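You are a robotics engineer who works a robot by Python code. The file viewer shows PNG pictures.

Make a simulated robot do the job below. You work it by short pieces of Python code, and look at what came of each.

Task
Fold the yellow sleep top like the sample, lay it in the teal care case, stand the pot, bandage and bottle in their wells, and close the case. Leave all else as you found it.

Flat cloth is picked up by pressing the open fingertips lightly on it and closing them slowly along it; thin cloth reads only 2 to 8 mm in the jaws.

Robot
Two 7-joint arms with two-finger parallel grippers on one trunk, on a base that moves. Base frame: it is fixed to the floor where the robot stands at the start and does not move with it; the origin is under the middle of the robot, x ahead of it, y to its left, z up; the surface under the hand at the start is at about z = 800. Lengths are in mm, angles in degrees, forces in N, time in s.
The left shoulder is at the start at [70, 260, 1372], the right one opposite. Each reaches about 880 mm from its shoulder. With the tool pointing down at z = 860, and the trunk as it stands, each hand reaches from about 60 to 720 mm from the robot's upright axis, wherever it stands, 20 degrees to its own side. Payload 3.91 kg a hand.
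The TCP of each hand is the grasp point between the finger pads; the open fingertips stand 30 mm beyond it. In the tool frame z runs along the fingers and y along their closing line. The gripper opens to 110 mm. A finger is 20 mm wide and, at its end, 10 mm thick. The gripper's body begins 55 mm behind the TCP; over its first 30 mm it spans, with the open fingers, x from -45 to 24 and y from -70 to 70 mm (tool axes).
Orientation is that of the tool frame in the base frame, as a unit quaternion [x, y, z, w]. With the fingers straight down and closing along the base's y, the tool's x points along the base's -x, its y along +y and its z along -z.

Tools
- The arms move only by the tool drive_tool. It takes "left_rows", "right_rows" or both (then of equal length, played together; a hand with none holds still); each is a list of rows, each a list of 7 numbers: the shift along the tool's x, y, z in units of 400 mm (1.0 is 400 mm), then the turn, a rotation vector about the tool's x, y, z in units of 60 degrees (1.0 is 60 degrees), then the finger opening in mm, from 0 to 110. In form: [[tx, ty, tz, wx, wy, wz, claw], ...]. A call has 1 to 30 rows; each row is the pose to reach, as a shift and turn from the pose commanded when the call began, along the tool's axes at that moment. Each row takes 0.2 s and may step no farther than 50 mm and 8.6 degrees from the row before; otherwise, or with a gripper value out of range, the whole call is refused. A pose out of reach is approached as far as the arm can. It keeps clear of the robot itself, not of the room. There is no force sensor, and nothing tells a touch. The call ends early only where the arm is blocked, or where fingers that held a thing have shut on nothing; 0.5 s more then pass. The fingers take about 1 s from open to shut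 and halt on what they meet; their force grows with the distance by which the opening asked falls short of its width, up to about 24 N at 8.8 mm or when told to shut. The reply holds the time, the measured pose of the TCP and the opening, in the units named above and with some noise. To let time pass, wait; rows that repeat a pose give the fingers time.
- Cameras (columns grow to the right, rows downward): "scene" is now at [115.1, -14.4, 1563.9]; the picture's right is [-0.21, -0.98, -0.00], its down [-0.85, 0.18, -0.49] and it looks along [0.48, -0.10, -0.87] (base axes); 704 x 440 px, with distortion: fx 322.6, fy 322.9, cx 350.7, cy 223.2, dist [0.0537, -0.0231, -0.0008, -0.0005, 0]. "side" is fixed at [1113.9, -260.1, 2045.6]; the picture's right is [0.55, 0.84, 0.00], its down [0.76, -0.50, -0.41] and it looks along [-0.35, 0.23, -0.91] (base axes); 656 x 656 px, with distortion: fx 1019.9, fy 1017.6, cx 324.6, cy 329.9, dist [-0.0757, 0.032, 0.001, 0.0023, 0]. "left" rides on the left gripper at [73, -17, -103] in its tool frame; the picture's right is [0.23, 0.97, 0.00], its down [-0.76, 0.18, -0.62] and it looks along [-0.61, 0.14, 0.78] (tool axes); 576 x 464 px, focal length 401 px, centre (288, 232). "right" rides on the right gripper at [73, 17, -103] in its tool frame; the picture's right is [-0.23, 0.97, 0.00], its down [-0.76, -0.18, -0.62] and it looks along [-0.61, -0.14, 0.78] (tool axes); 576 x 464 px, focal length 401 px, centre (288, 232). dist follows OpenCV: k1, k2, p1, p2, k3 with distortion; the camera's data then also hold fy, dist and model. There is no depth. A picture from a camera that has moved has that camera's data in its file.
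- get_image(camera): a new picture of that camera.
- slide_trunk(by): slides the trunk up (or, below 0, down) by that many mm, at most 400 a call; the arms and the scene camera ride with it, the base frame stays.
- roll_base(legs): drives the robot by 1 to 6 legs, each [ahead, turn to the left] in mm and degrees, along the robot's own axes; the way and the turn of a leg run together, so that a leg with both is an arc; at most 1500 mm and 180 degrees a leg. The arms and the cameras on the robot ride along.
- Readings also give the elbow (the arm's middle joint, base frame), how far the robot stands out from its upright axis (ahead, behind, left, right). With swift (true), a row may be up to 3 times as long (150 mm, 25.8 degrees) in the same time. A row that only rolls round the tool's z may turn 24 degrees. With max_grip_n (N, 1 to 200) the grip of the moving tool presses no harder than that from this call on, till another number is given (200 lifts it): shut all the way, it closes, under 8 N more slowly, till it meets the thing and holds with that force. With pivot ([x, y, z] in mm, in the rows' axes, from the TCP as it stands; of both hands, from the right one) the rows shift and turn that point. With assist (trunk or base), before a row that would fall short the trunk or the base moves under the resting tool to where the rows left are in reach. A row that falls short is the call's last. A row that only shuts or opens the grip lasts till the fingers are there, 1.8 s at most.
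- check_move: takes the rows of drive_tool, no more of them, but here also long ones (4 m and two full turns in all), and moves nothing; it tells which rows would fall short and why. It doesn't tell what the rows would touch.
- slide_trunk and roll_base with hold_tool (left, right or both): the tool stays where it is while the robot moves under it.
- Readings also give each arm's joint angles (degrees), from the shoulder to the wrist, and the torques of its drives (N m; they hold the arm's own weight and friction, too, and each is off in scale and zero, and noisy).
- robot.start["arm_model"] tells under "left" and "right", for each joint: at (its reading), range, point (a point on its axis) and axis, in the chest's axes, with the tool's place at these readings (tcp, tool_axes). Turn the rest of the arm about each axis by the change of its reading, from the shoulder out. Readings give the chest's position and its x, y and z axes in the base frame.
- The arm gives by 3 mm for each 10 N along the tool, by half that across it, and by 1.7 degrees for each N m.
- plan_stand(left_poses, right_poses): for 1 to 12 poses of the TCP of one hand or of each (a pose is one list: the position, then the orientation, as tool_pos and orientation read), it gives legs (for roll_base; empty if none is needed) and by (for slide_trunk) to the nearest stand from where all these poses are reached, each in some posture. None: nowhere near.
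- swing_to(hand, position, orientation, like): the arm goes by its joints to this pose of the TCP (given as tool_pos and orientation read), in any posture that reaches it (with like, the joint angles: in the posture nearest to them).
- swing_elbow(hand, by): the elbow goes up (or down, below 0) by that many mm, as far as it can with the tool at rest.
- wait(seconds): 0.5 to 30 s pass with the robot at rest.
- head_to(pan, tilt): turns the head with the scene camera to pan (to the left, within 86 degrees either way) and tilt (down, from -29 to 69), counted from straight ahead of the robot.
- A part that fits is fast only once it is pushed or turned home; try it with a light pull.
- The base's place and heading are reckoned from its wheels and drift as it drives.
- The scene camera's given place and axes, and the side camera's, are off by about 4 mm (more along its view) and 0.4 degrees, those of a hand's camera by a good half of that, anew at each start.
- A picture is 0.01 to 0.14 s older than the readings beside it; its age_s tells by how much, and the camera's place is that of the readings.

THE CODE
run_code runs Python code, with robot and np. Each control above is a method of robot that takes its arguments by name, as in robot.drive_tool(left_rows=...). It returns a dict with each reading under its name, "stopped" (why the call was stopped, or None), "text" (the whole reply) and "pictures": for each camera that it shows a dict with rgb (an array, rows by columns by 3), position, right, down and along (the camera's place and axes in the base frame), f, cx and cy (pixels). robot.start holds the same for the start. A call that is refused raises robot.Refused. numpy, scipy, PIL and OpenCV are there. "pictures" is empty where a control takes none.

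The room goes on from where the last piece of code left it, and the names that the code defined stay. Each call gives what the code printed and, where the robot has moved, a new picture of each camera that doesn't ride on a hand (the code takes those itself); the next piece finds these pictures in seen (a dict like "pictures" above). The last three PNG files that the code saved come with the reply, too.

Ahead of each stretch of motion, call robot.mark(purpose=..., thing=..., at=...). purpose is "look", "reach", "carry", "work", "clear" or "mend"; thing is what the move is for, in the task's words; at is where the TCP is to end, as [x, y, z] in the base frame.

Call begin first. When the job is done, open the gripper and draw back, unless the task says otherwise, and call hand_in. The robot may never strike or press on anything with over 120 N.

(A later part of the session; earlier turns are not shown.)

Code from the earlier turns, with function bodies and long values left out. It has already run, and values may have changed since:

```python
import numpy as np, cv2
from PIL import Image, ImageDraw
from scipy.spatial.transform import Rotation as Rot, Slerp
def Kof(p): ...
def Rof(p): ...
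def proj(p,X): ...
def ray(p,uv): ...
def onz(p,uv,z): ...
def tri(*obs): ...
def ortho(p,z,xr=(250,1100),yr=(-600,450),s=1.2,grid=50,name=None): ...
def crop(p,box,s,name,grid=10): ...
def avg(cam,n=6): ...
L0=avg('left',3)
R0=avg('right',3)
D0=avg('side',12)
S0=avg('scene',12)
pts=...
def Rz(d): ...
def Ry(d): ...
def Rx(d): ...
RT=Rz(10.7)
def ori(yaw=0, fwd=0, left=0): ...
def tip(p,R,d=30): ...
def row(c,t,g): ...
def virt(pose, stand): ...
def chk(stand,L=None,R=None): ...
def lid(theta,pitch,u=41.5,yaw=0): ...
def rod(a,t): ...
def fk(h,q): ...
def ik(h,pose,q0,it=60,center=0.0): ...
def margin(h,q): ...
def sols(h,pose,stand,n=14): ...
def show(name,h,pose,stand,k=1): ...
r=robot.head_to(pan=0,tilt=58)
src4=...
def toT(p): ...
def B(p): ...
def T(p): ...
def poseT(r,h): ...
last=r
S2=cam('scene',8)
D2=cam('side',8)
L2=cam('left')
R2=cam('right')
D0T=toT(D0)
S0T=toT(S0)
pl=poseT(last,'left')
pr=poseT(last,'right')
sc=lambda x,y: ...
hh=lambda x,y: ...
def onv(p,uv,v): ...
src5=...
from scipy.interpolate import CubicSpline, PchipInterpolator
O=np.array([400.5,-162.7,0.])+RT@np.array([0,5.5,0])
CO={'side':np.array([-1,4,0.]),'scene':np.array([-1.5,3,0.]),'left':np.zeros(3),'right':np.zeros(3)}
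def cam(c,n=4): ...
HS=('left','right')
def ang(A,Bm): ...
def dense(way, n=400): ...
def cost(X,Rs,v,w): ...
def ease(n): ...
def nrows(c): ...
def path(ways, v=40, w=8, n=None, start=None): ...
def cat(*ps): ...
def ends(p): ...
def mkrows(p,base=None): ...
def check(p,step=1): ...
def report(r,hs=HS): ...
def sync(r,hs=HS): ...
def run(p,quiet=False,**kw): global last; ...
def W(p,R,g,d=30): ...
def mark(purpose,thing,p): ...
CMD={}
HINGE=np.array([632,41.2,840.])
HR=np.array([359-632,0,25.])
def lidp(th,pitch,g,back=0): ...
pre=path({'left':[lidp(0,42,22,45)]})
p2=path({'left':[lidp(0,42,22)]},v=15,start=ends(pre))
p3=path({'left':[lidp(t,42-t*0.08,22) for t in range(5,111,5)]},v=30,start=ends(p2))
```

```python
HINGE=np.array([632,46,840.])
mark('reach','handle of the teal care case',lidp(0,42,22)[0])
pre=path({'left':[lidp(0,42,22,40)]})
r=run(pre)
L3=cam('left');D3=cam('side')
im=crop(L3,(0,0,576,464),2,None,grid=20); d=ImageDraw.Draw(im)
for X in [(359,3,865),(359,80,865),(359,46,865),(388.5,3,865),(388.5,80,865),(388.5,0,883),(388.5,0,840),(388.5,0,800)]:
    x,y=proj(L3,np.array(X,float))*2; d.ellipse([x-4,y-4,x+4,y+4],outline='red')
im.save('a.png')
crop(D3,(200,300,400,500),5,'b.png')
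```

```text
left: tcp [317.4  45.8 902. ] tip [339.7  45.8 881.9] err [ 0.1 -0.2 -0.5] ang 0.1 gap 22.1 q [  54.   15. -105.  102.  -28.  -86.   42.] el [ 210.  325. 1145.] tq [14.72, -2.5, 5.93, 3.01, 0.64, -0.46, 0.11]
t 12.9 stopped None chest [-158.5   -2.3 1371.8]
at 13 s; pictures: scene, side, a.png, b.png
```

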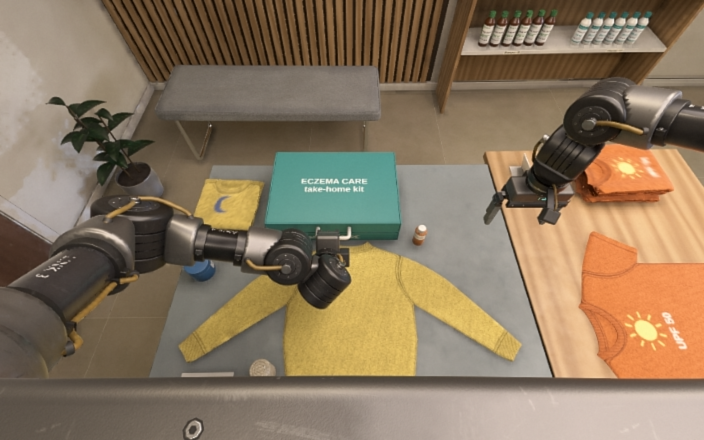

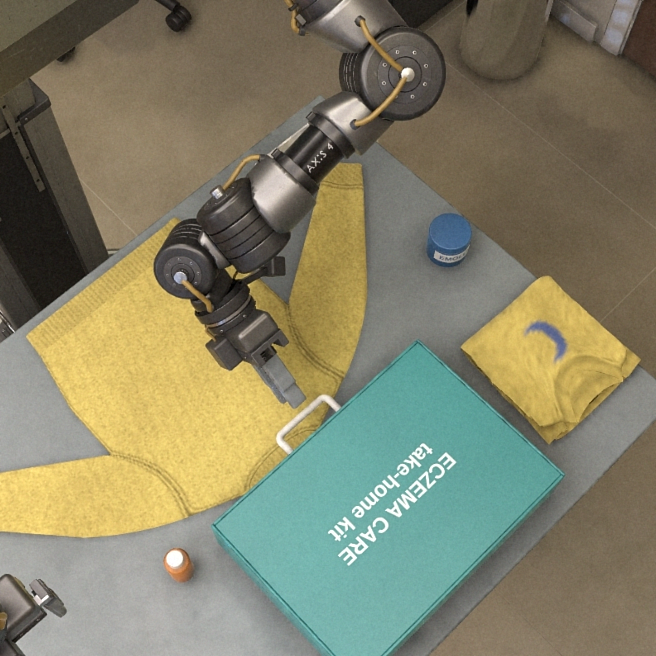

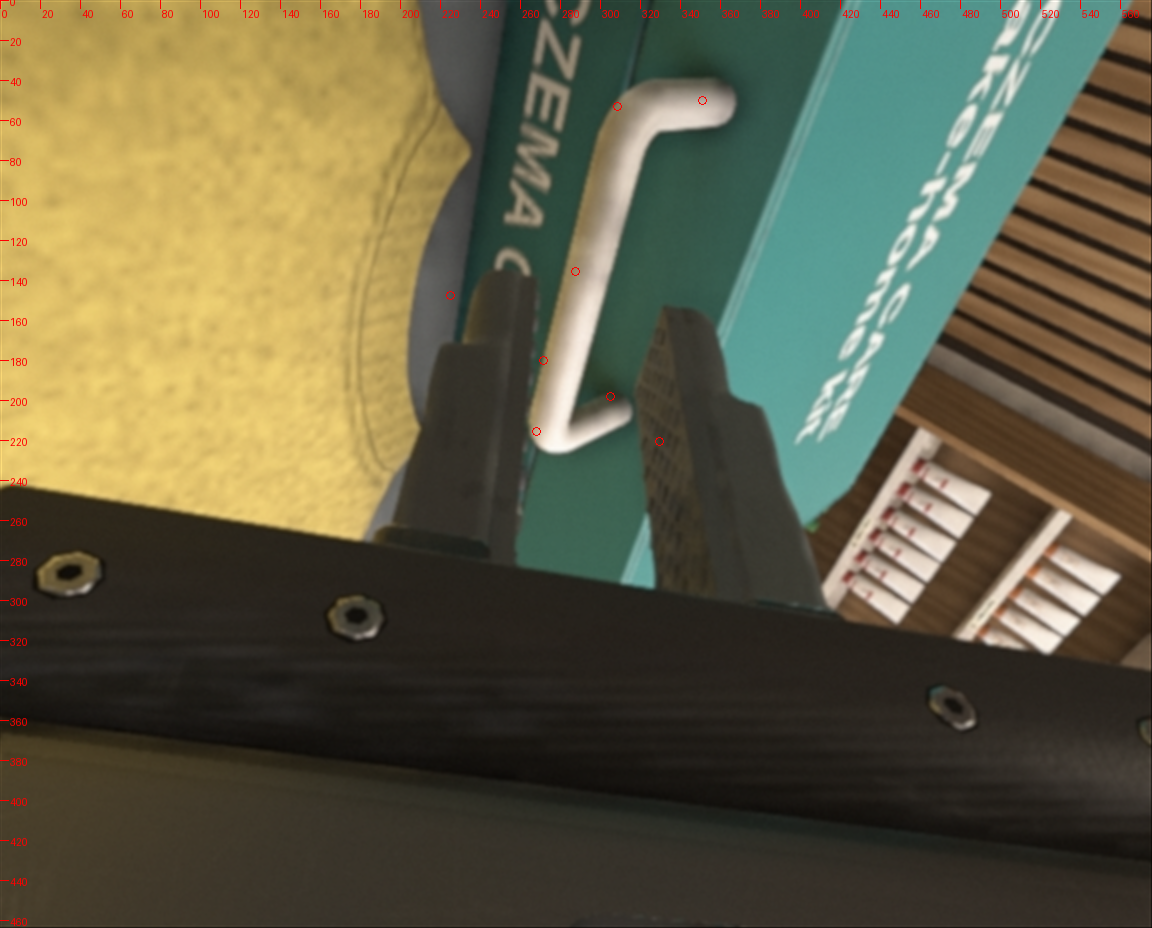

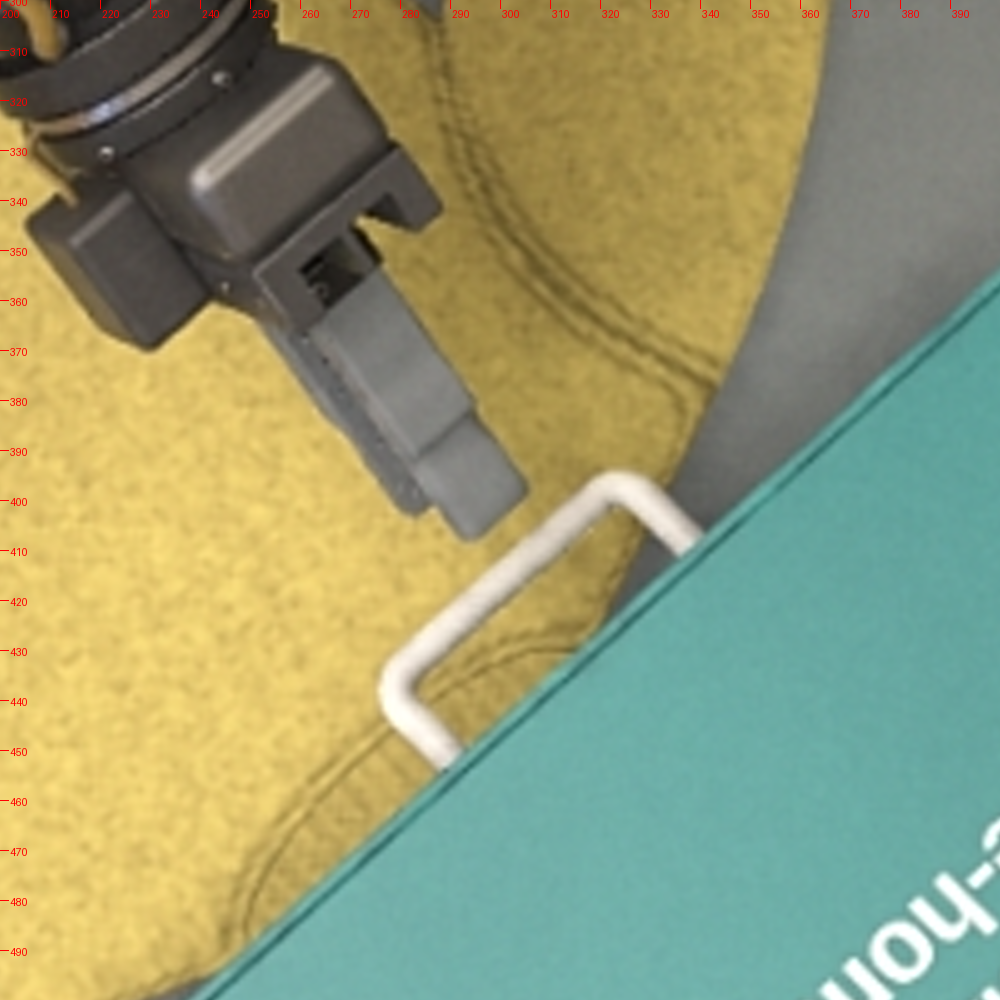

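```python
p=path({'left':[lidp(0,42,22)]},v=16)
p['left'].append(lidp(0,42,0))
r=run(p,max_grip_n=12)
mark('work','lid of the teal care case (open)',lidp(98,28,0)[0])
p=path({'left':[lidp(t,42,0) for t in (2,4,6,8)]},v=10)
r=run(p)
L4=cam('left',2);S4=cam('scene',4)
crop(L4,(0,0,576,464),2,'a.png',grid=20)
crop(S4,(250,130,450,290),6,'b.png')
```

```text
left: tcp [347.1  45.9 875.3] tip [369.3  45.9 855.2] err [-0.  -0.1 -0.4] ang 0.1 gap 8.6 q [  58.   12. -112.   94.  -23.  -78.   45.] el [ 225.  307. 1162.] tq [17.0, -2.51, 6.77, 2.97, 0.77, -0.77, 0.05]
t 15.0 stopped None chest [-158.1   -2.5 1371.8]
left: tcp [353.2  46.  913.2] tip [375.4  46.1 893. ] err [-0.   0.  -0.3] ang 0.4 gap 8.6 q [  55.   16. -100.   99.  -30.  -82.   40.] el [ 215.  328. 1152.] tq [16.6, -2.16, 7.17, 4.22, 0.79, -0.75, 0.02]
t 16.5 stopped None chest [-157.6   -2.6 1371.8]
at 17 s; pictures: scene, side, a.png, b.png
```

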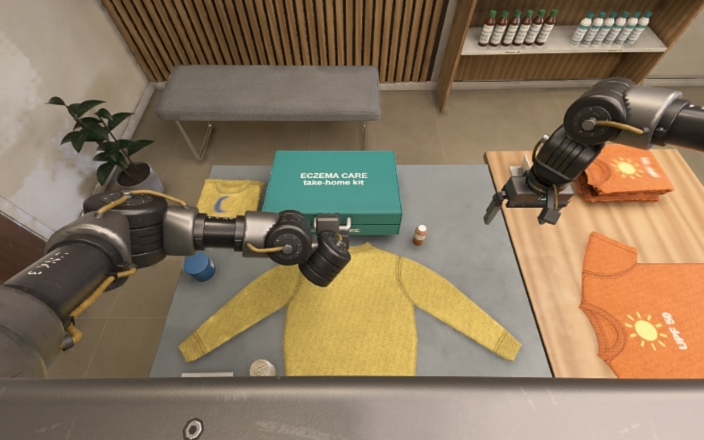

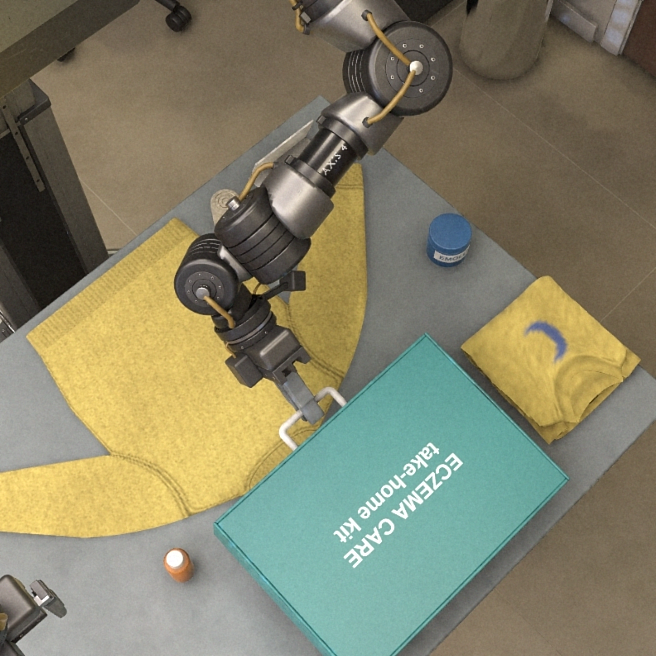

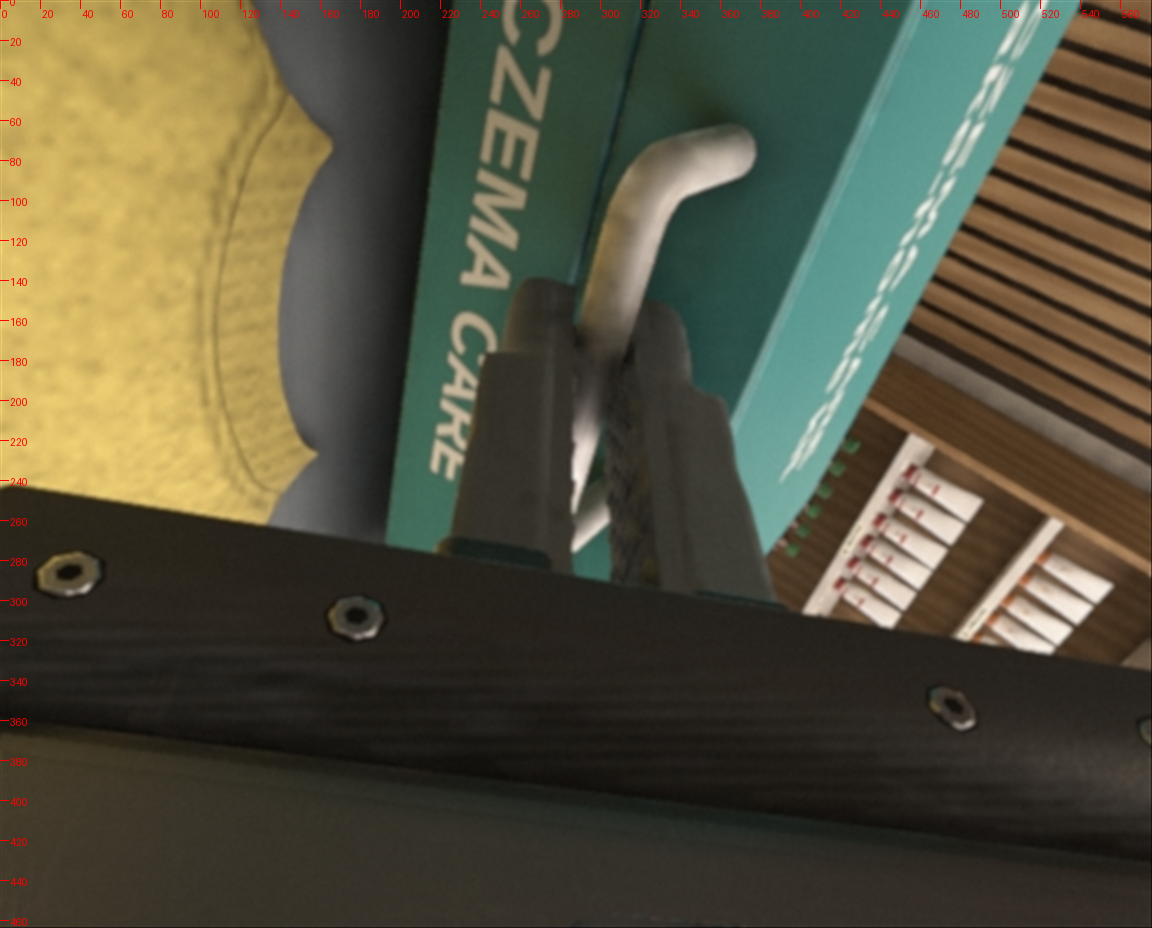

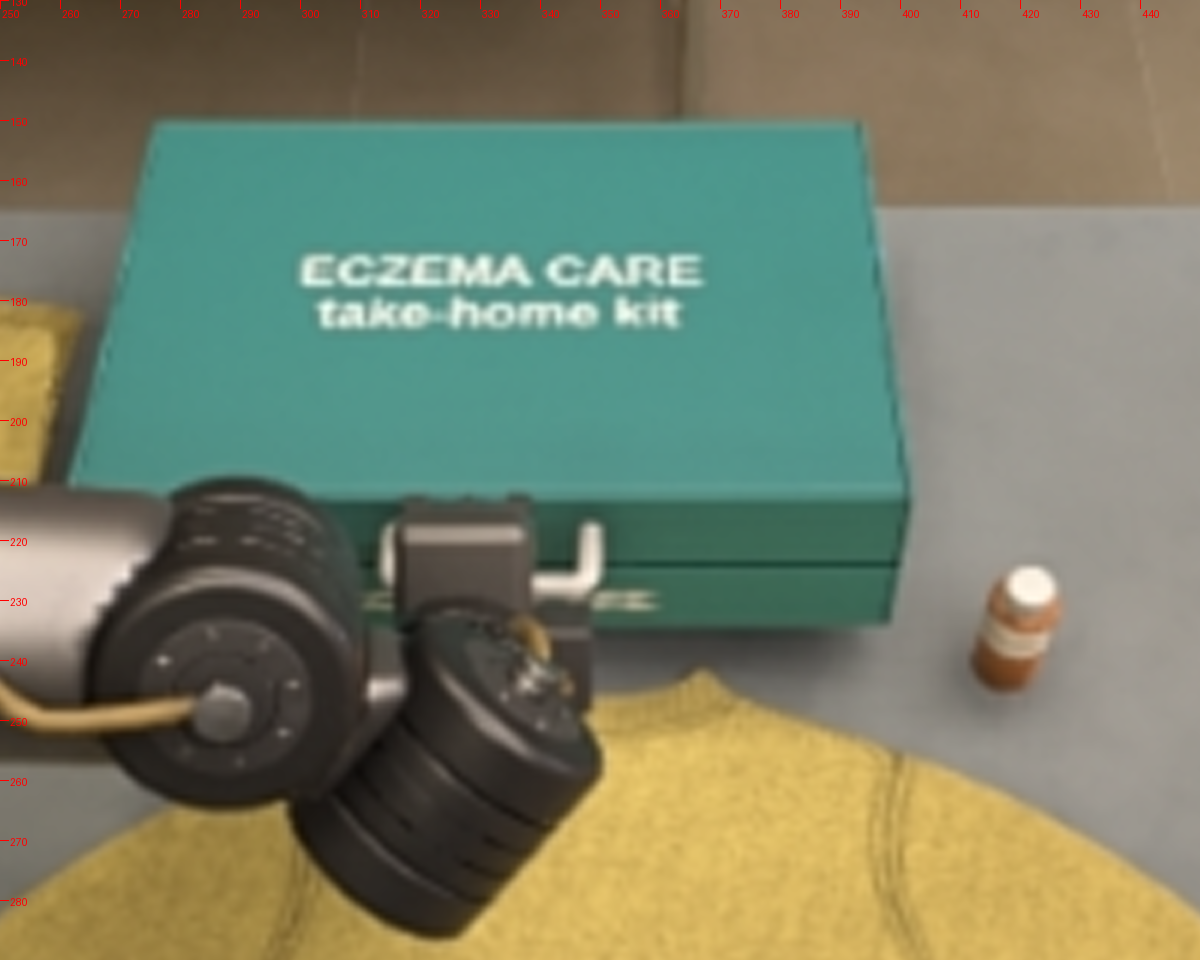

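```python
src6='''
from scipy.spatial import cKDTree
def boxpts(x,y,z,s=8):
    g=[np.linspace(a,b,max(2,int(abs(b-a)/s)+1)) for a,b in (x,y,z)]
    X=np.stack(np.meshgrid(*g,indexing='ij'),-1); m=np.zeros(X.shape[:3],bool)
    m[[0,-1]]=True; m[:,[0,-1]]=True; m[:,:,[0,-1]]=True
    return X[m]
def cyl(r,z0,z1):
    a=np.linspace(0,2*np.pi,28,endpoint=False)
    return np.array([[r*np.cos(t),r*np.sin(t),z] for t in a for z in np.arange(z0,z1+1,10)])
def handpts(h,g,tips=True):
    s=-1 if h=='left' else 1
    P=[boxpts((-45,24),(-70,70),(-110,-55)),boxpts((-70,-40),(-20,20),(-125,-80)),boxpts((58,95),(s*17-18,s*17+18),(-130,-92)),cyl(43,-150,-110),cyl(62,-245,-150)]
    for k in (-1,1):
        P.append(boxpts((-10,10),(k*g/2,k*(g/2+17)),(-55,10),5))
        if tips: P.append(boxpts((-10,10),(k*g/2,k*(g/2+9)),(10,30),4))
    return np.vstack(P)
def place(P,w): return P@w[1].T+w[0]
def boxd(P,lo,hi):
    d=np.maximum(np.array(lo)-P,P-np.array(hi)); return (np.linalg.norm(np.maximum(d,0),axis=1)+np.minimum(d.max(1),0)).min()
'''
open('h6.py','w').write(src6); exec(src6)
PL=handpts('left',9);PR=handpts('right',0);PRb=handpts('right',0,False)
def lidq(th,pitch,g,gam,u=46,back=0):
    return W(np.array([632,u,840.])+Ry(th)@HR,ori(-90,90-pitch)@Ry(gam),g,16+back)
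print(lidq(0,42,9,25)[1][:,2],lidq(0,42,9,-25)[1][:,2])
def pushp(uc,yaw,pitch,roll,z=824,off=0,g=0):
    R=Rz(yaw)@ori(0,90-pitch)@Rz(-roll)
    P=PR@R.T; k=P[:,2]>-1e9
    tp=PR[:,2]>25; i=np.argmax(np.where(tp,P[:,0],-1e9))
    return (np.array([388.5+off,uc,z])-P[i],R,g)
hb=np.array([[359,u,865] for u in range(3,81,4)]+[[v,u,865] for v in range(359,389,4) for u in (3,80)],float)
res=[]
for gam in (0,20,35):
  sg=1 if lidq(0,42,9,25)[1][1,2]<0 else -1
  Ls=np.vstack([place(PL,lidq(t,42,9,sg*gam)) for t in (0,6)]); tl=cKDTree(Ls)
  hbs=np.vstack([(hb-[632,0,840])@Ry(t).T+[632,0,840] for t in (0,3,6)]); tb=cKDTree(hbs)
  for uc in (-30,-10,10,25):
    best=[]
    for yaw in (20,30,40,50):
      for pitch in (20,25,30,35,45):
        for roll in (0,30,60,90,120):
            w=pushp(uc,yaw,pitch,roll); P=place(PR,w)
            d1=tl.query(P)[0].min(); d2=tb.query(P)[0].min()-4.5; d3=P[:,2].min()-804
            Pb=place(PRb[PRb[:,2]<-50],w); d4=boxd(Pb,(388.5,-130,800),(632,212,910))
            best.append((min(d1-10,d2*2,d3*2,d4*1.5),yaw,pitch,roll,round(d1),round(d2),round(d3),round(d4)))
    best.sort(reverse=True); print(gam,uc,[tuple(np.round(b)) for b in best[:2]])
print(pushp(0,40,30,90)[1])
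```

```text
[ 0.7  0.4 -0.6] [ 0.7 -0.4 -0.6]
0 -30 [(np.float64(8.0), np.float64(50.0), np.float64(35.0), np.float64(90.0), np.float64(18.0), np.float64(33.0), np.float64(4.0), np.float64(16.0)), (np.float64(2.0), np.float64(50.0), np.float64(45.0), np.float64(90.0), np.float64(12.0), np.float64(30.0), np.float64(7.0), np.float64(9.0))]
0 -10 [(np.float64(-6.0), np.float64(50.0), np.float64(35.0), np.float64(60.0), np.float64(4.0), np.float64(14.0), np.float64(7.0), np.float64(0.0)), (np.float64(-6.0), np.float64(50.0), np.float64(30.0), np.float64(60.0), np.float64(7.0), np.float64(15.0), np.float64(-3.0), np.float64(0.0))]
0 10 [(np.float64(-6.0), np.float64(50.0), np.float64(30.0), np.float64(60.0), np.float64(4.0), np.float64(3.0), np.float64(-3.0), np.float64(0.0)), (np.float64(-8.0), np.float64(50.0), np.float64(35.0), np.float64(90.0), np.float64(2.0), np.float64(7.0), np.float64(4.0), np.float64(2.0))]
0 25 [(np.float64(-7.0), np.float64(50.0), np.float64(30.0), np.float64(60.0), np.float64(3.0), np.float64(-1.0), np.float64(-3.0), np.float64(0.0)), (np.float64(-7.0), np.float64(50.0), np.float64(35.0), np.float64(60.0), np.float64(3.0), np.float64(-2.0), np.float64(7.0), np.float64(0.0))]
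20 -30 [(np.float64(15.0), np.float64(40.0), np.float64(45.0), np.float64(90.0), np.float64(36.0), np.float64(26.0), np.float64(7.0), np.float64(14.0)), (np.float64(14.0), np.float64(50.0), np.float64(45.0), np.float64(90.0), np.float64(42.0), np.float64(30.0), np.float64(7.0), np.float64(9.0))]
20 -10 [(np.float64(9.0), np.float64(40.0), np.float64(35.0), np.float64(60.0), np.float64(25.0), np.float64(11.0), np.float64(7.0), np.float64(6.0)), (np.float64(8.0), np.float64(40.0), np.float64(45.0), np.float64(90.0), np.float64(18.0), np.float64(10.0), np.float64(7.0), np.float64(14.0))]
20 10 [(np.float64(3.0), np.float64(50.0), np.float64(35.0), np.float64(90.0), np.float64(18.0), np.float64(7.0), np.float64(4.0), np.float64(2.0)), (np.float64(0.0), np.float64(50.0), np.float64(35.0), np.float64(60.0), np.float64(22.0), np.float64(0.0), np.float64(7.0), np.float64(0.0))]
20 25 [(np.float64(-3.0), np.float64(50.0), np.float64(35.0), np.float64(90.0), np.float64(7.0), np.float64(1.0), np.float64(4.0), np.float64(2.0)), (np.float64(-5.0), np.float64(50.0), np.float64(35.0), np.float64(60.0), np.float64(10.0), np.float64(-2.0), np.float64(7.0), np.float64(0.0))]
35 -30 [(np.float64(15.0), np.float64(40.0), np.float64(45.0), np.float64(90.0), np.float64(49.0), np.float64(26.0), np.float64(7.0), np.float64(14.0)), (np.float64(15.0), np.float64(30.0), np.float64(45.0), np.float64(90.0), np.float64(40.0), np.float64(23.0), np.float64(7.0), np.float64(17.0))]
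35 -10 [(np.float64(15.0), np.float64(40.0), np.float64(45.0), np.float64(90.0), np.float64(33.0), np.float64(10.0), np.float64(7.0), np.float64(14.0)), (np.float64(14.0), np.float64(30.0), np.float64(35.0), np.float64(60.0), np.float64(28.0), np.float64(9.0), np.float64(7.0), np.float64(16.0))]
35 10 [(np.float64(8.0), np.float64(40.0), np.float64(35.0), np.float64(90.0), np.float64(18.0), np.float64(6.0), np.float64(4.0), np.float64(22.0)), (np.float64(4.0), np.float64(40.0), np.float64(45.0), np.float64(120.0), np.float64(16.0), np.float64(3.0), np.float64(2.0), np.float64(4.0))]
35 25 [(np.float64(0.0), np.float64(50.0), np.float64(35.0), np.float64(90.0), np.float64(10.0), np.float64(1.0), np.float64(4.0), np.float64(2.0)), (np.float64(-4.0), np.float64(40.0), np.float64(35.0), np.float64(0.0), np.float64(6.0), np.float64(8.0), np.float64(4.0), np.float64(-1.0))]
[[ 0.6 -0.4  0.7]
 [-0.8 -0.3  0.6]
 [-0.  -0.9 -0.5]]
at 17 s; pictures: none, as the robot has not moved
```

```python
def clear(p,obst,hs=None):
    # smallest gaps along a path: hand to hand, and hands to boxes
    n=max(len(x) for x in p.values()); out={}
    for i in range(n):
        w={h:(p[h][i] if h in p else CMD[h]) for h in HS}
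        P={h:place(handpts(h,max(w[h][2],0)),w[h]) for h in HS}
        d=cKDTree(P['left']).query(P['right'])[0].min()
        if d<out.get('hands',(1e9,))[0]: out['hands']=(round(d),i)
        for h in (hs or p):
            for k,(lo,hi) in obst.items():
                d=boxd(P[h],lo,hi)
                if d<out.get(h[0]+'-'+k,(1e9,))[0]: out[h[0]+'-'+k]=(round(d,1),i)
    print({k:(float(v[0]),v[1]) for k,v in out.items() if v[0]<60 or k=='hands'})
OB={'table':((-20,-440,700),(660,440,800)),'case':((388.5,-130,800),(632,212,883)),'bottle':((367,-204,800),(401,-170,868)),'bandage':((38,160,800),(78,202,861)),'pot':((270,340,800),(330,402,846)),'sign':((5,245,800),(60,365,855))}
for uc,z,yaw,pitch,gam,ug in ((5,821,40,38,35,38),(10,820,40,37,40,38),(0,822,40,38,35,36)):
    w=pushp(uc,yaw,pitch,90,z); P=place(PR,w); Ls=np.vstack([place(PL,lidq(t,42,9,-gam,ug)) for t in (0,6,12)])
    hbs=np.vstack([(hb-[632,0,840])@Ry(t).T+[632,0,840] for t in (0,3,6,9,12)])
    print(cKDTree(Ls).query(P)[0].min(),cKDTree(hbs).query(P)[0].min()-4.5,P[:,2].min(), cKDTree(hb[hb[:,0]>362]).query(place(PL,lidq(0,42,15,-gam,ug)))[0].min()-4.5, boxd(place(PL,lidq(0,42,15,-gam,ug)),*OB['case']))
uc,zc,yaw,pitch,gam,ug=5,821,40,38,35,40
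wp=pushp(uc,yaw,pitch,90,zc); wpre=(wp[0]+np.array([-14,-8,2]),wp[1],0)
pA=path({'left':[lidp(t,42,0) for t in (6,4,2,0)]},v=12)
pB=path({'left':[lidq(0,42,15,-2,46),lidq(0,42,15,-gam,ug)]},w=6,start=ends(pA))
wmid=(wp[0]+np.array([-60,-70,60]),wp[1],0)
pR=path({'right':[wmid,wpre]},v=40,w=8)
pl_=cat(pA,pB)['left']; n=len(pR['right']); print(len(pl_),n)
pp={'left':pl_+[pl_[-1]]*(n-len(pl_)),'right':pR['right']}
clear(pp,OB); check(pp)
pO=path({'left':[lidq(t,42-t*0.1,0,-gam+t*0.15,ug) for t in range(5,111,5)]},v=30,start=ends(pp))
check(cat(pp,pO))
```

```text
15.893945125386033 7.746162938599479 806.815806435079 14.298979449850705 7.681752765358681
12.760348506336955 7.284086528155255 805.6245608191488 13.934206098867634 7.719946458105937
18.30461831432134 8.907173393818491 807.815806435079 12.301428229859727 7.681752765358681
13 21
{'hands': (20.0, 20), 'l-table': (41.2, 11), 'l-case': (5.7, 20), 'r-table': (8.8, 20), 'r-case': (14.0, 20), 'r-bottle': (38.5, 20)}
21 rows, step 1 : every row is in reach
40 rows, step 2 : left hand would fall short: row 20 (row 20: the arm is stretched; short by 21.0 mm and 1.0 degrees; the last pose is in reach with the trunk moved by -100.0 mm; with assist the robot looks for a place from which the rows are in reach)
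at 17 s; pictures: scene, side
```

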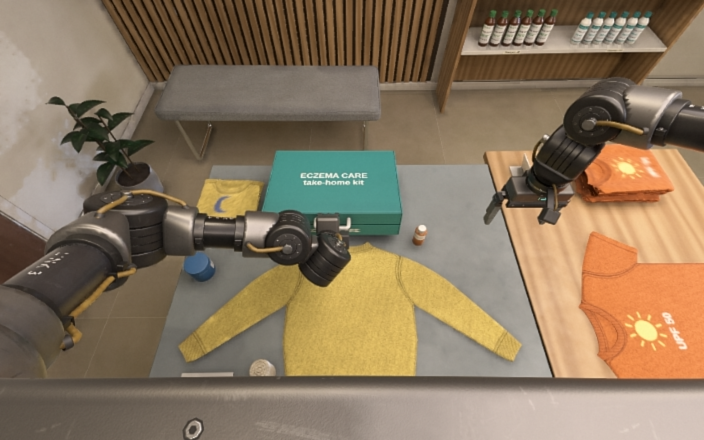

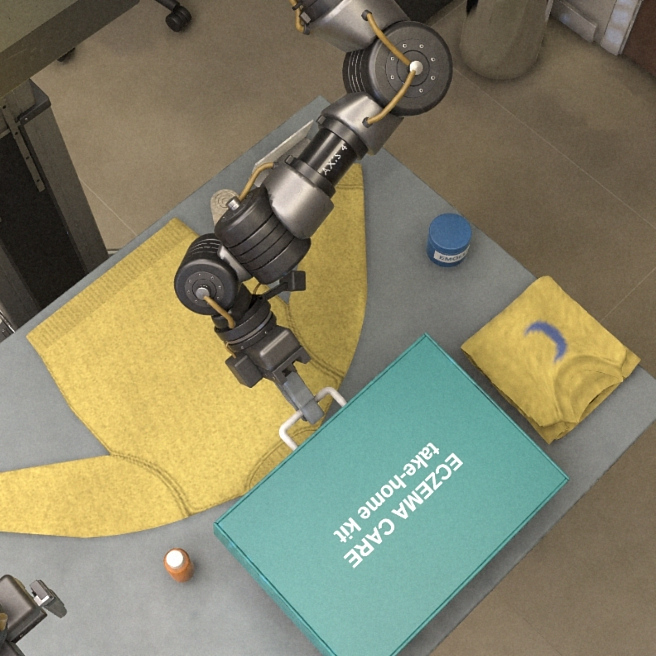

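```python
uc,zc,yaw,pitch,gam,ug=4,822,40,39.5,35,40
wp=pushp(uc,yaw,pitch,90,zc); wpre=(wp[0]+np.array([-10,-6,2]),wp[1],0)
wmid=(wp[0]+np.array([-60,-70,55]),wp[1],0)
pA=path({'left':[lidp(t,42,0) for t in (6,4,2,0.2)]},v=12)
pA['left']+= [lidp(0,42,16)]*2
pB=path({'left':[lidq(0,42,16,-gam,ug)]},w=6,start=ends(pA))
pR=path({'right':[wmid,wpre]},v=40,w=8)
pl_=cat(pA,pB)['left']; n=len(pR['right']); print(len(pl_),n)
pp={'left':pl_+[pl_[-1]]*2+[lidq(0,42,0,-gam,ug)]*(n-len(pl_)-2),'right':pR['right']}
clear(pp,OB)
mark('reach','base of the teal care case (steady it)',wp[0])
r=run(pp,max_grip_n=200)
L5=cam('left',2);R5=cam('right',2);D5=cam('side',4)
crop(L5,(0,0,576,464),2,'a.png',grid=20)
im=crop(R5,(0,0,576,464),2,None,grid=20); d=ImageDraw.Draw(im)
for X in [(359,3,865),(359,80,865),(388.5,3,865),(388.5,0,883),(388.5,0,840),(388.5,0,800),(388.5,-50,800),(388.5,-50,840),(388.5,uc,zc)]:
    x,y=proj(R5,np.array(X,float))*2; d.ellipse([x-4,y-4,x+4,y+4],outline='red')
im.save('b.png')
crop(D5,(150,300,400,550),4,'c.png')
```

```text
15 21
{'hands': (21.0, 20), 'l-table': (40.7, 12), 'l-case': (5.1, 12), 'r-table': (10.1, 20), 'r-case': (10.0, 20), 'r-bottle': (36.7, 20)}
left: tcp [349.   49.5 873.4] tip [367.1  32.2 856.9] err [-0.3  0.3 -0.4] ang 0.3 gap 8.6 q [  67.   18. -143.   92.   36.  -36.   20.] el [ 240.  355. 1205.] tq [16.2, 0.25, 4.39, 1.16, 1.68, 0.3, 0.12]
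right: tcp [350.2 -12.4 835.8] tip [367.9   2.5 816.7] err [ 0.2  0.5 -0.3] ang 0.1 gap 0.0 q [  55.   17. -120.   84.   15.  -36.  -11.] el [ 201. -349. 1146.] tq [19.81, -0.49, 5.73, 3.38, 1.47, 0.12, -0.1]
t 21.1 stopped None chest [-157.9   -2.2 1372.5]
at 21 s; pictures: scene, side, a.png, b.png, c.png
```

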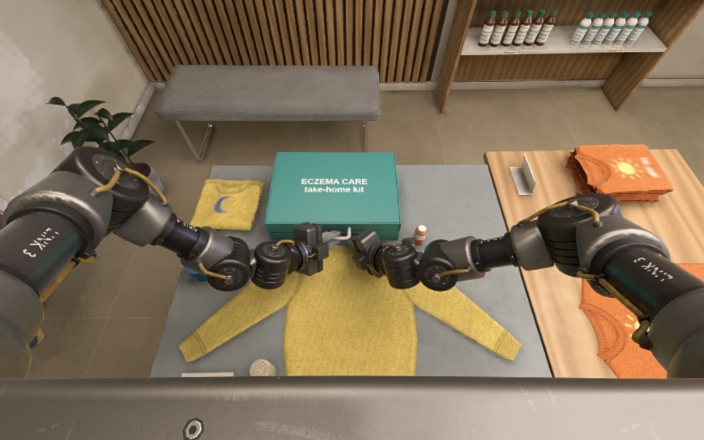

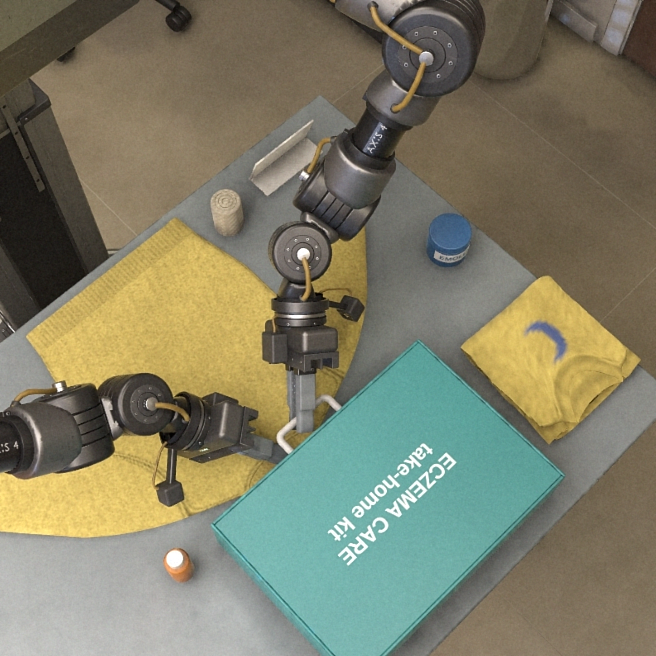

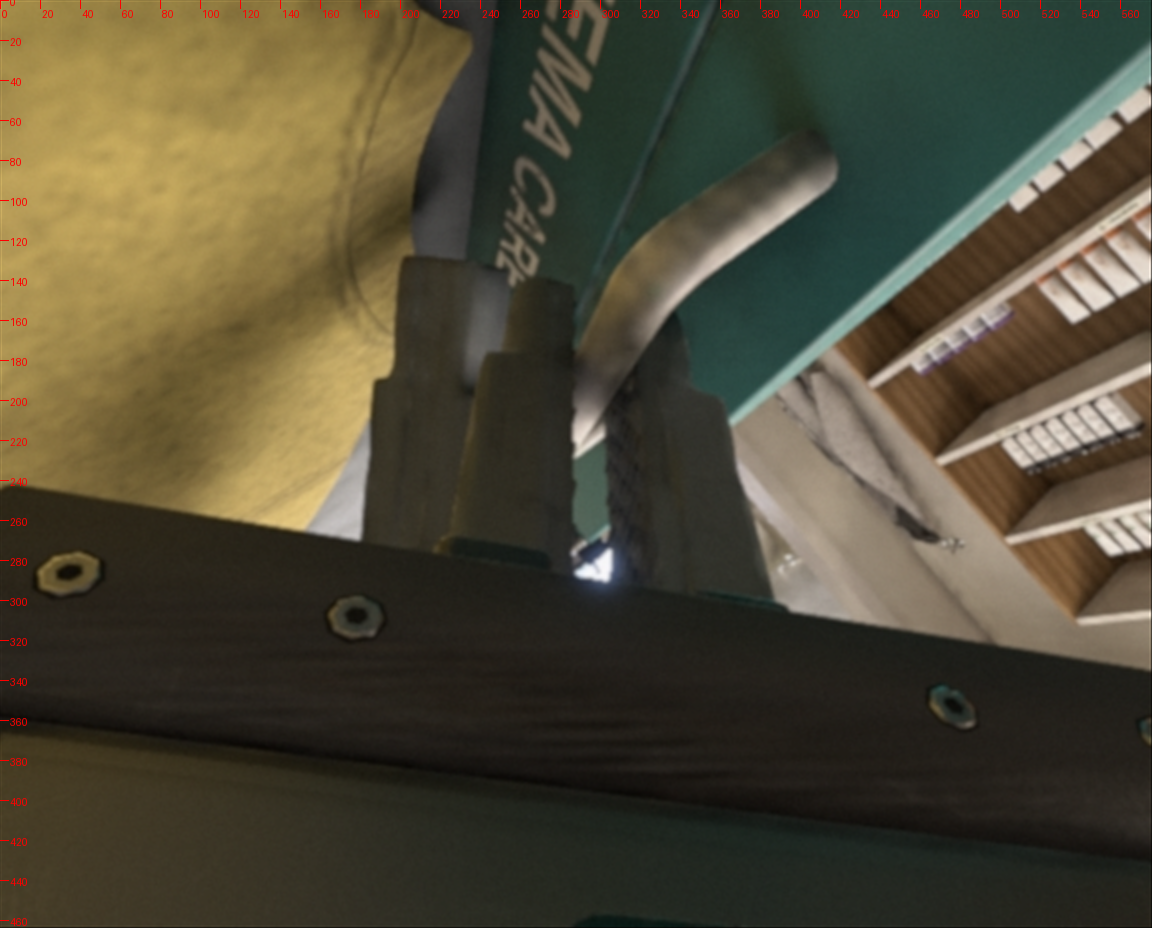

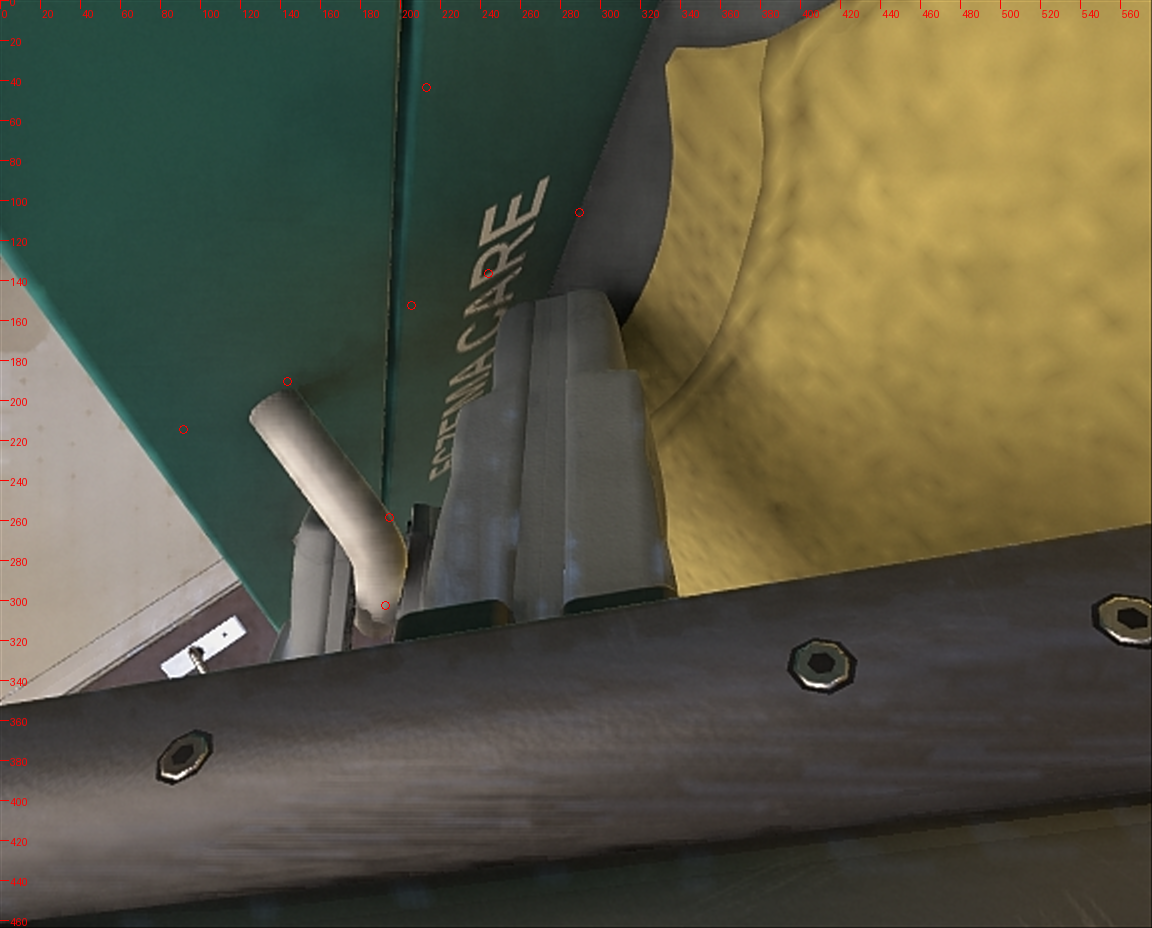

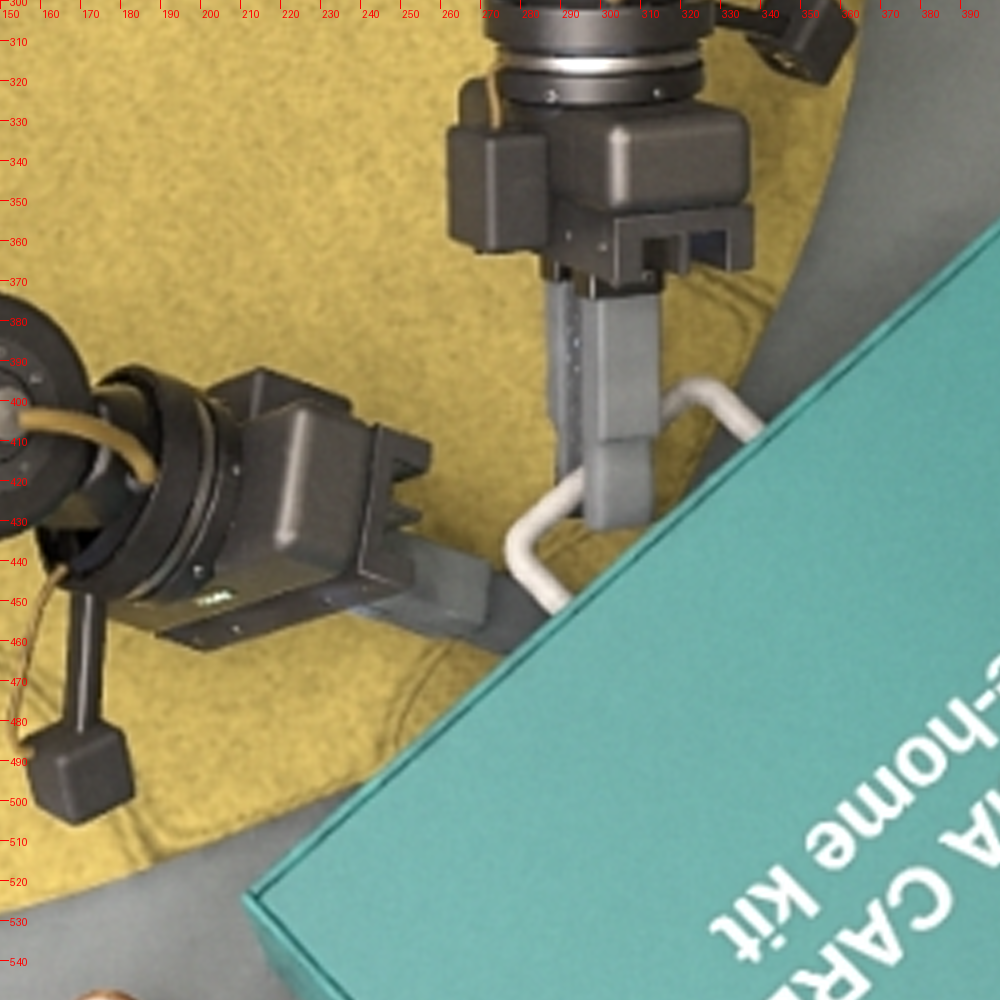

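```python
mark('work','base of the teal care case (steady it)',wp[0]+[9,0,-1])
w1=(wp[0]+np.array([9,-1,-1]),wp[1],0)
p=path({'right':[w1]},v=6)
r=run(p); report(r,('left',))
D6=cam('side',3)
mark('work','lid of the teal care case (open)',lidq(100,32,0,-20,40)[0])
p=path({'left':[lidq(t,42,0,-gam,ug) for t in (1,2,3,4)]},v=5)
r=run(p); report(r,('right',))
L5=cam('left',2);R5=cam('right',2)
crop(L5,(0,0,576,464),1.5,'a.png',grid=20)
crop(R5,(0,0,576,464),1.5,'b.png',grid=20)
crop(D6,(150,300,450,550),3.5,'c.png')
```

```text
right: tcp [364.   -8.9 833.7] tip [381.6   6.1 814.6] err [-5.  -1.   0.6] ang 0.4 gap 0.0 q [  55.   16. -119.   81.   13.  -34.  -10.] el [ 203. -342. 1146.] tq [23.41, -1.03, 7.74, -0.26, 2.23, -0.25, -0.11]
t 22.4 stopped None chest [-158.6   -2.4 1372.5]
left: tcp [352.4  51.  873.6] tip [370.9  34.  857.2] err [ 3.2  1.9 -0.2] ang 0.6 gap 8.6 q [  66.   18. -143.   92.   36.  -36.   20.] el [ 240.  355. 1204.] tq [13.9, -4.77, 4.59, 5.12, 1.67, 1.69, -0.11]
t 22.4 stopped None chest [-158.6   -2.4 1372.5]
left: tcp [355.6  50.5 892.3] tip [374.1  33.5 875.9] err [ 3.9  1.3 -0.5] ang 0.9 gap 8.6 q [  63.   24. -131.   96.   29.  -35.   13.] el [ 221.  388. 1194.] tq [13.4, -3.37, 4.86, 6.35, 1.04, 1.81, -0.22]
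t 24.0 stopped None chest [-158.    -2.1 1372.9]
right: tcp [365.4  -8.4 832.1] tip [383.    6.5 812.9] err [-3.5 -0.5 -1. ] ang 0.4 gap 0.0 q [  55.   16. -119.   81.   12.  -34.  -10.] el [ 204. -341. 1146.] tq [23.72, -1.72, 7.79, 1.18, 2.58, -0.21, -0.16]
t 24.0 stopped None chest [-158.    -2.1 1372.9]
at 24 s; pictures: scene, side, a.png, b.png, c.png
```

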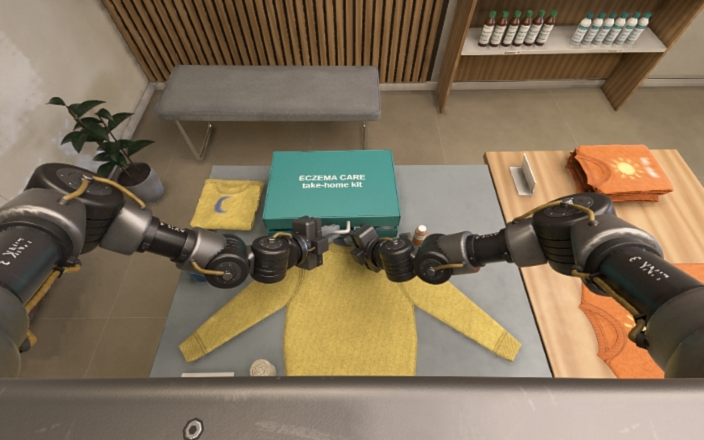

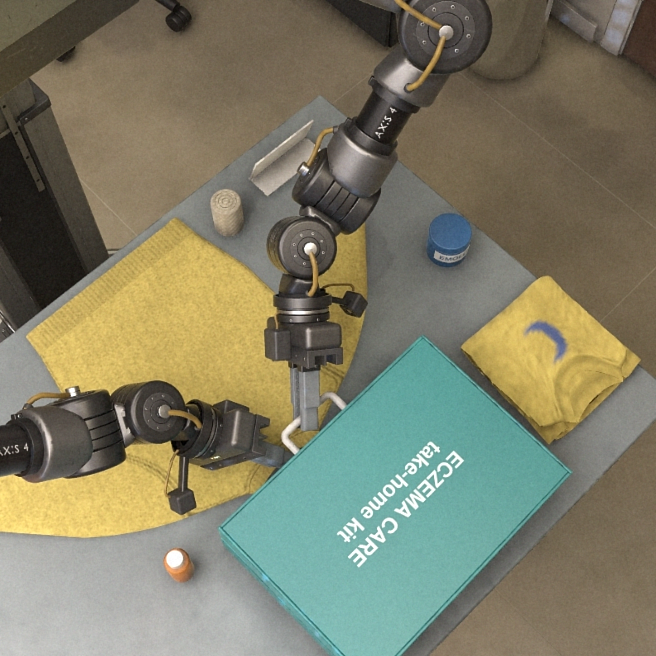

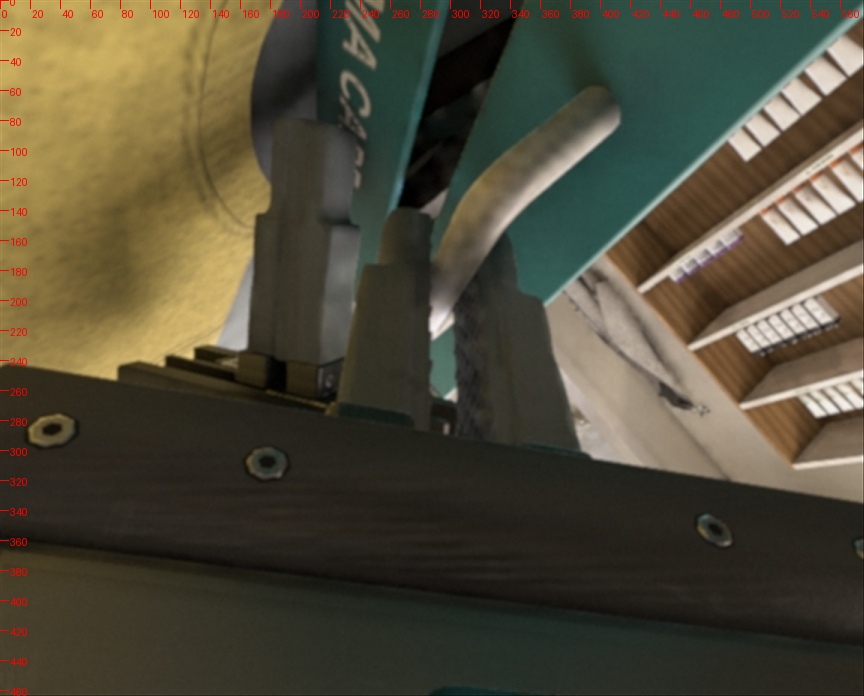

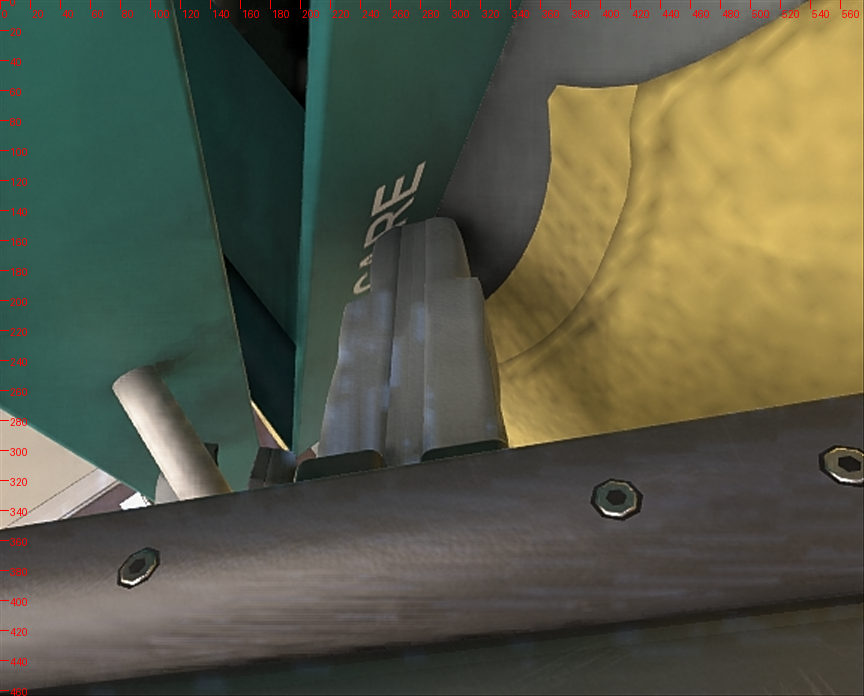

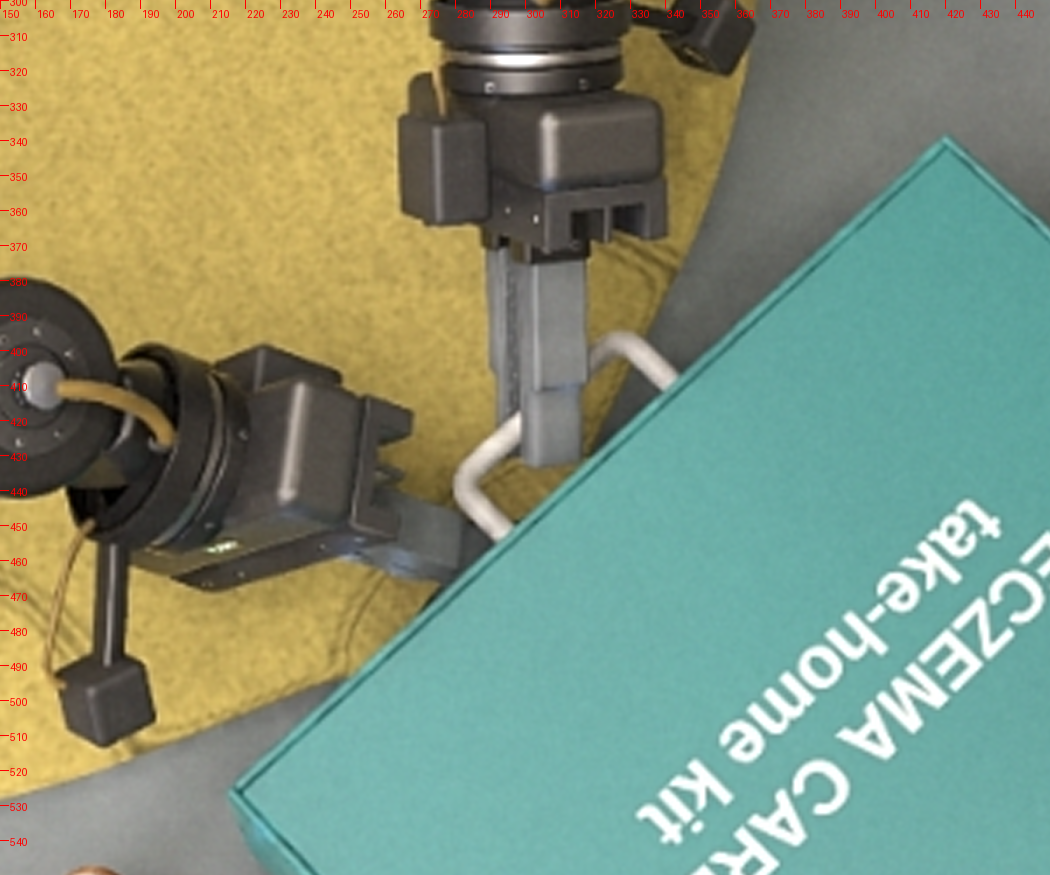

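```python
w2=(wp[0]+np.array([-8,-6,1]),wp[1],0)
p=path({'left':[lidq(t,42,0,-gam,ug) for t in (6,8,10,12,14)],'right':[w2]},v=12)
r=run(p)
R5=cam('right',2);S5=cam('scene',4)
crop(R5,(0,0,576,464),1.5,'b.png',grid=20)
crop(S5,(250,130,450,290),6,'a.png')
```

```text
left: tcp [363.2  49.6 938.9] tip [381.5  32.4 922.4] err [-0.2  0.4 -0.2] ang 0.3 gap 8.6 q [  64.   29. -121.  103.   19.  -37.   12.] el [ 218.  416. 1209.] tq [16.83, 0.31, 6.77, 2.91, 1.9, 0.32, -0.1]
right: tcp [351.3 -13.2 834.7] tip [369.    1.7 815.6] err [-0.7 -0.3 -0.4] ang 0.2 gap 0.0 q [  54.   17. -120.   84.   15.  -36.  -12.] el [ 200. -350. 1144.] tq [19.19, -1.47, 5.88, 3.17, 1.47, 0.07, -0.1]
t 25.6 stopped None chest [-158.3   -2.3 1371.9]
at 26 s; pictures: scene, side, b.png, a.png
```

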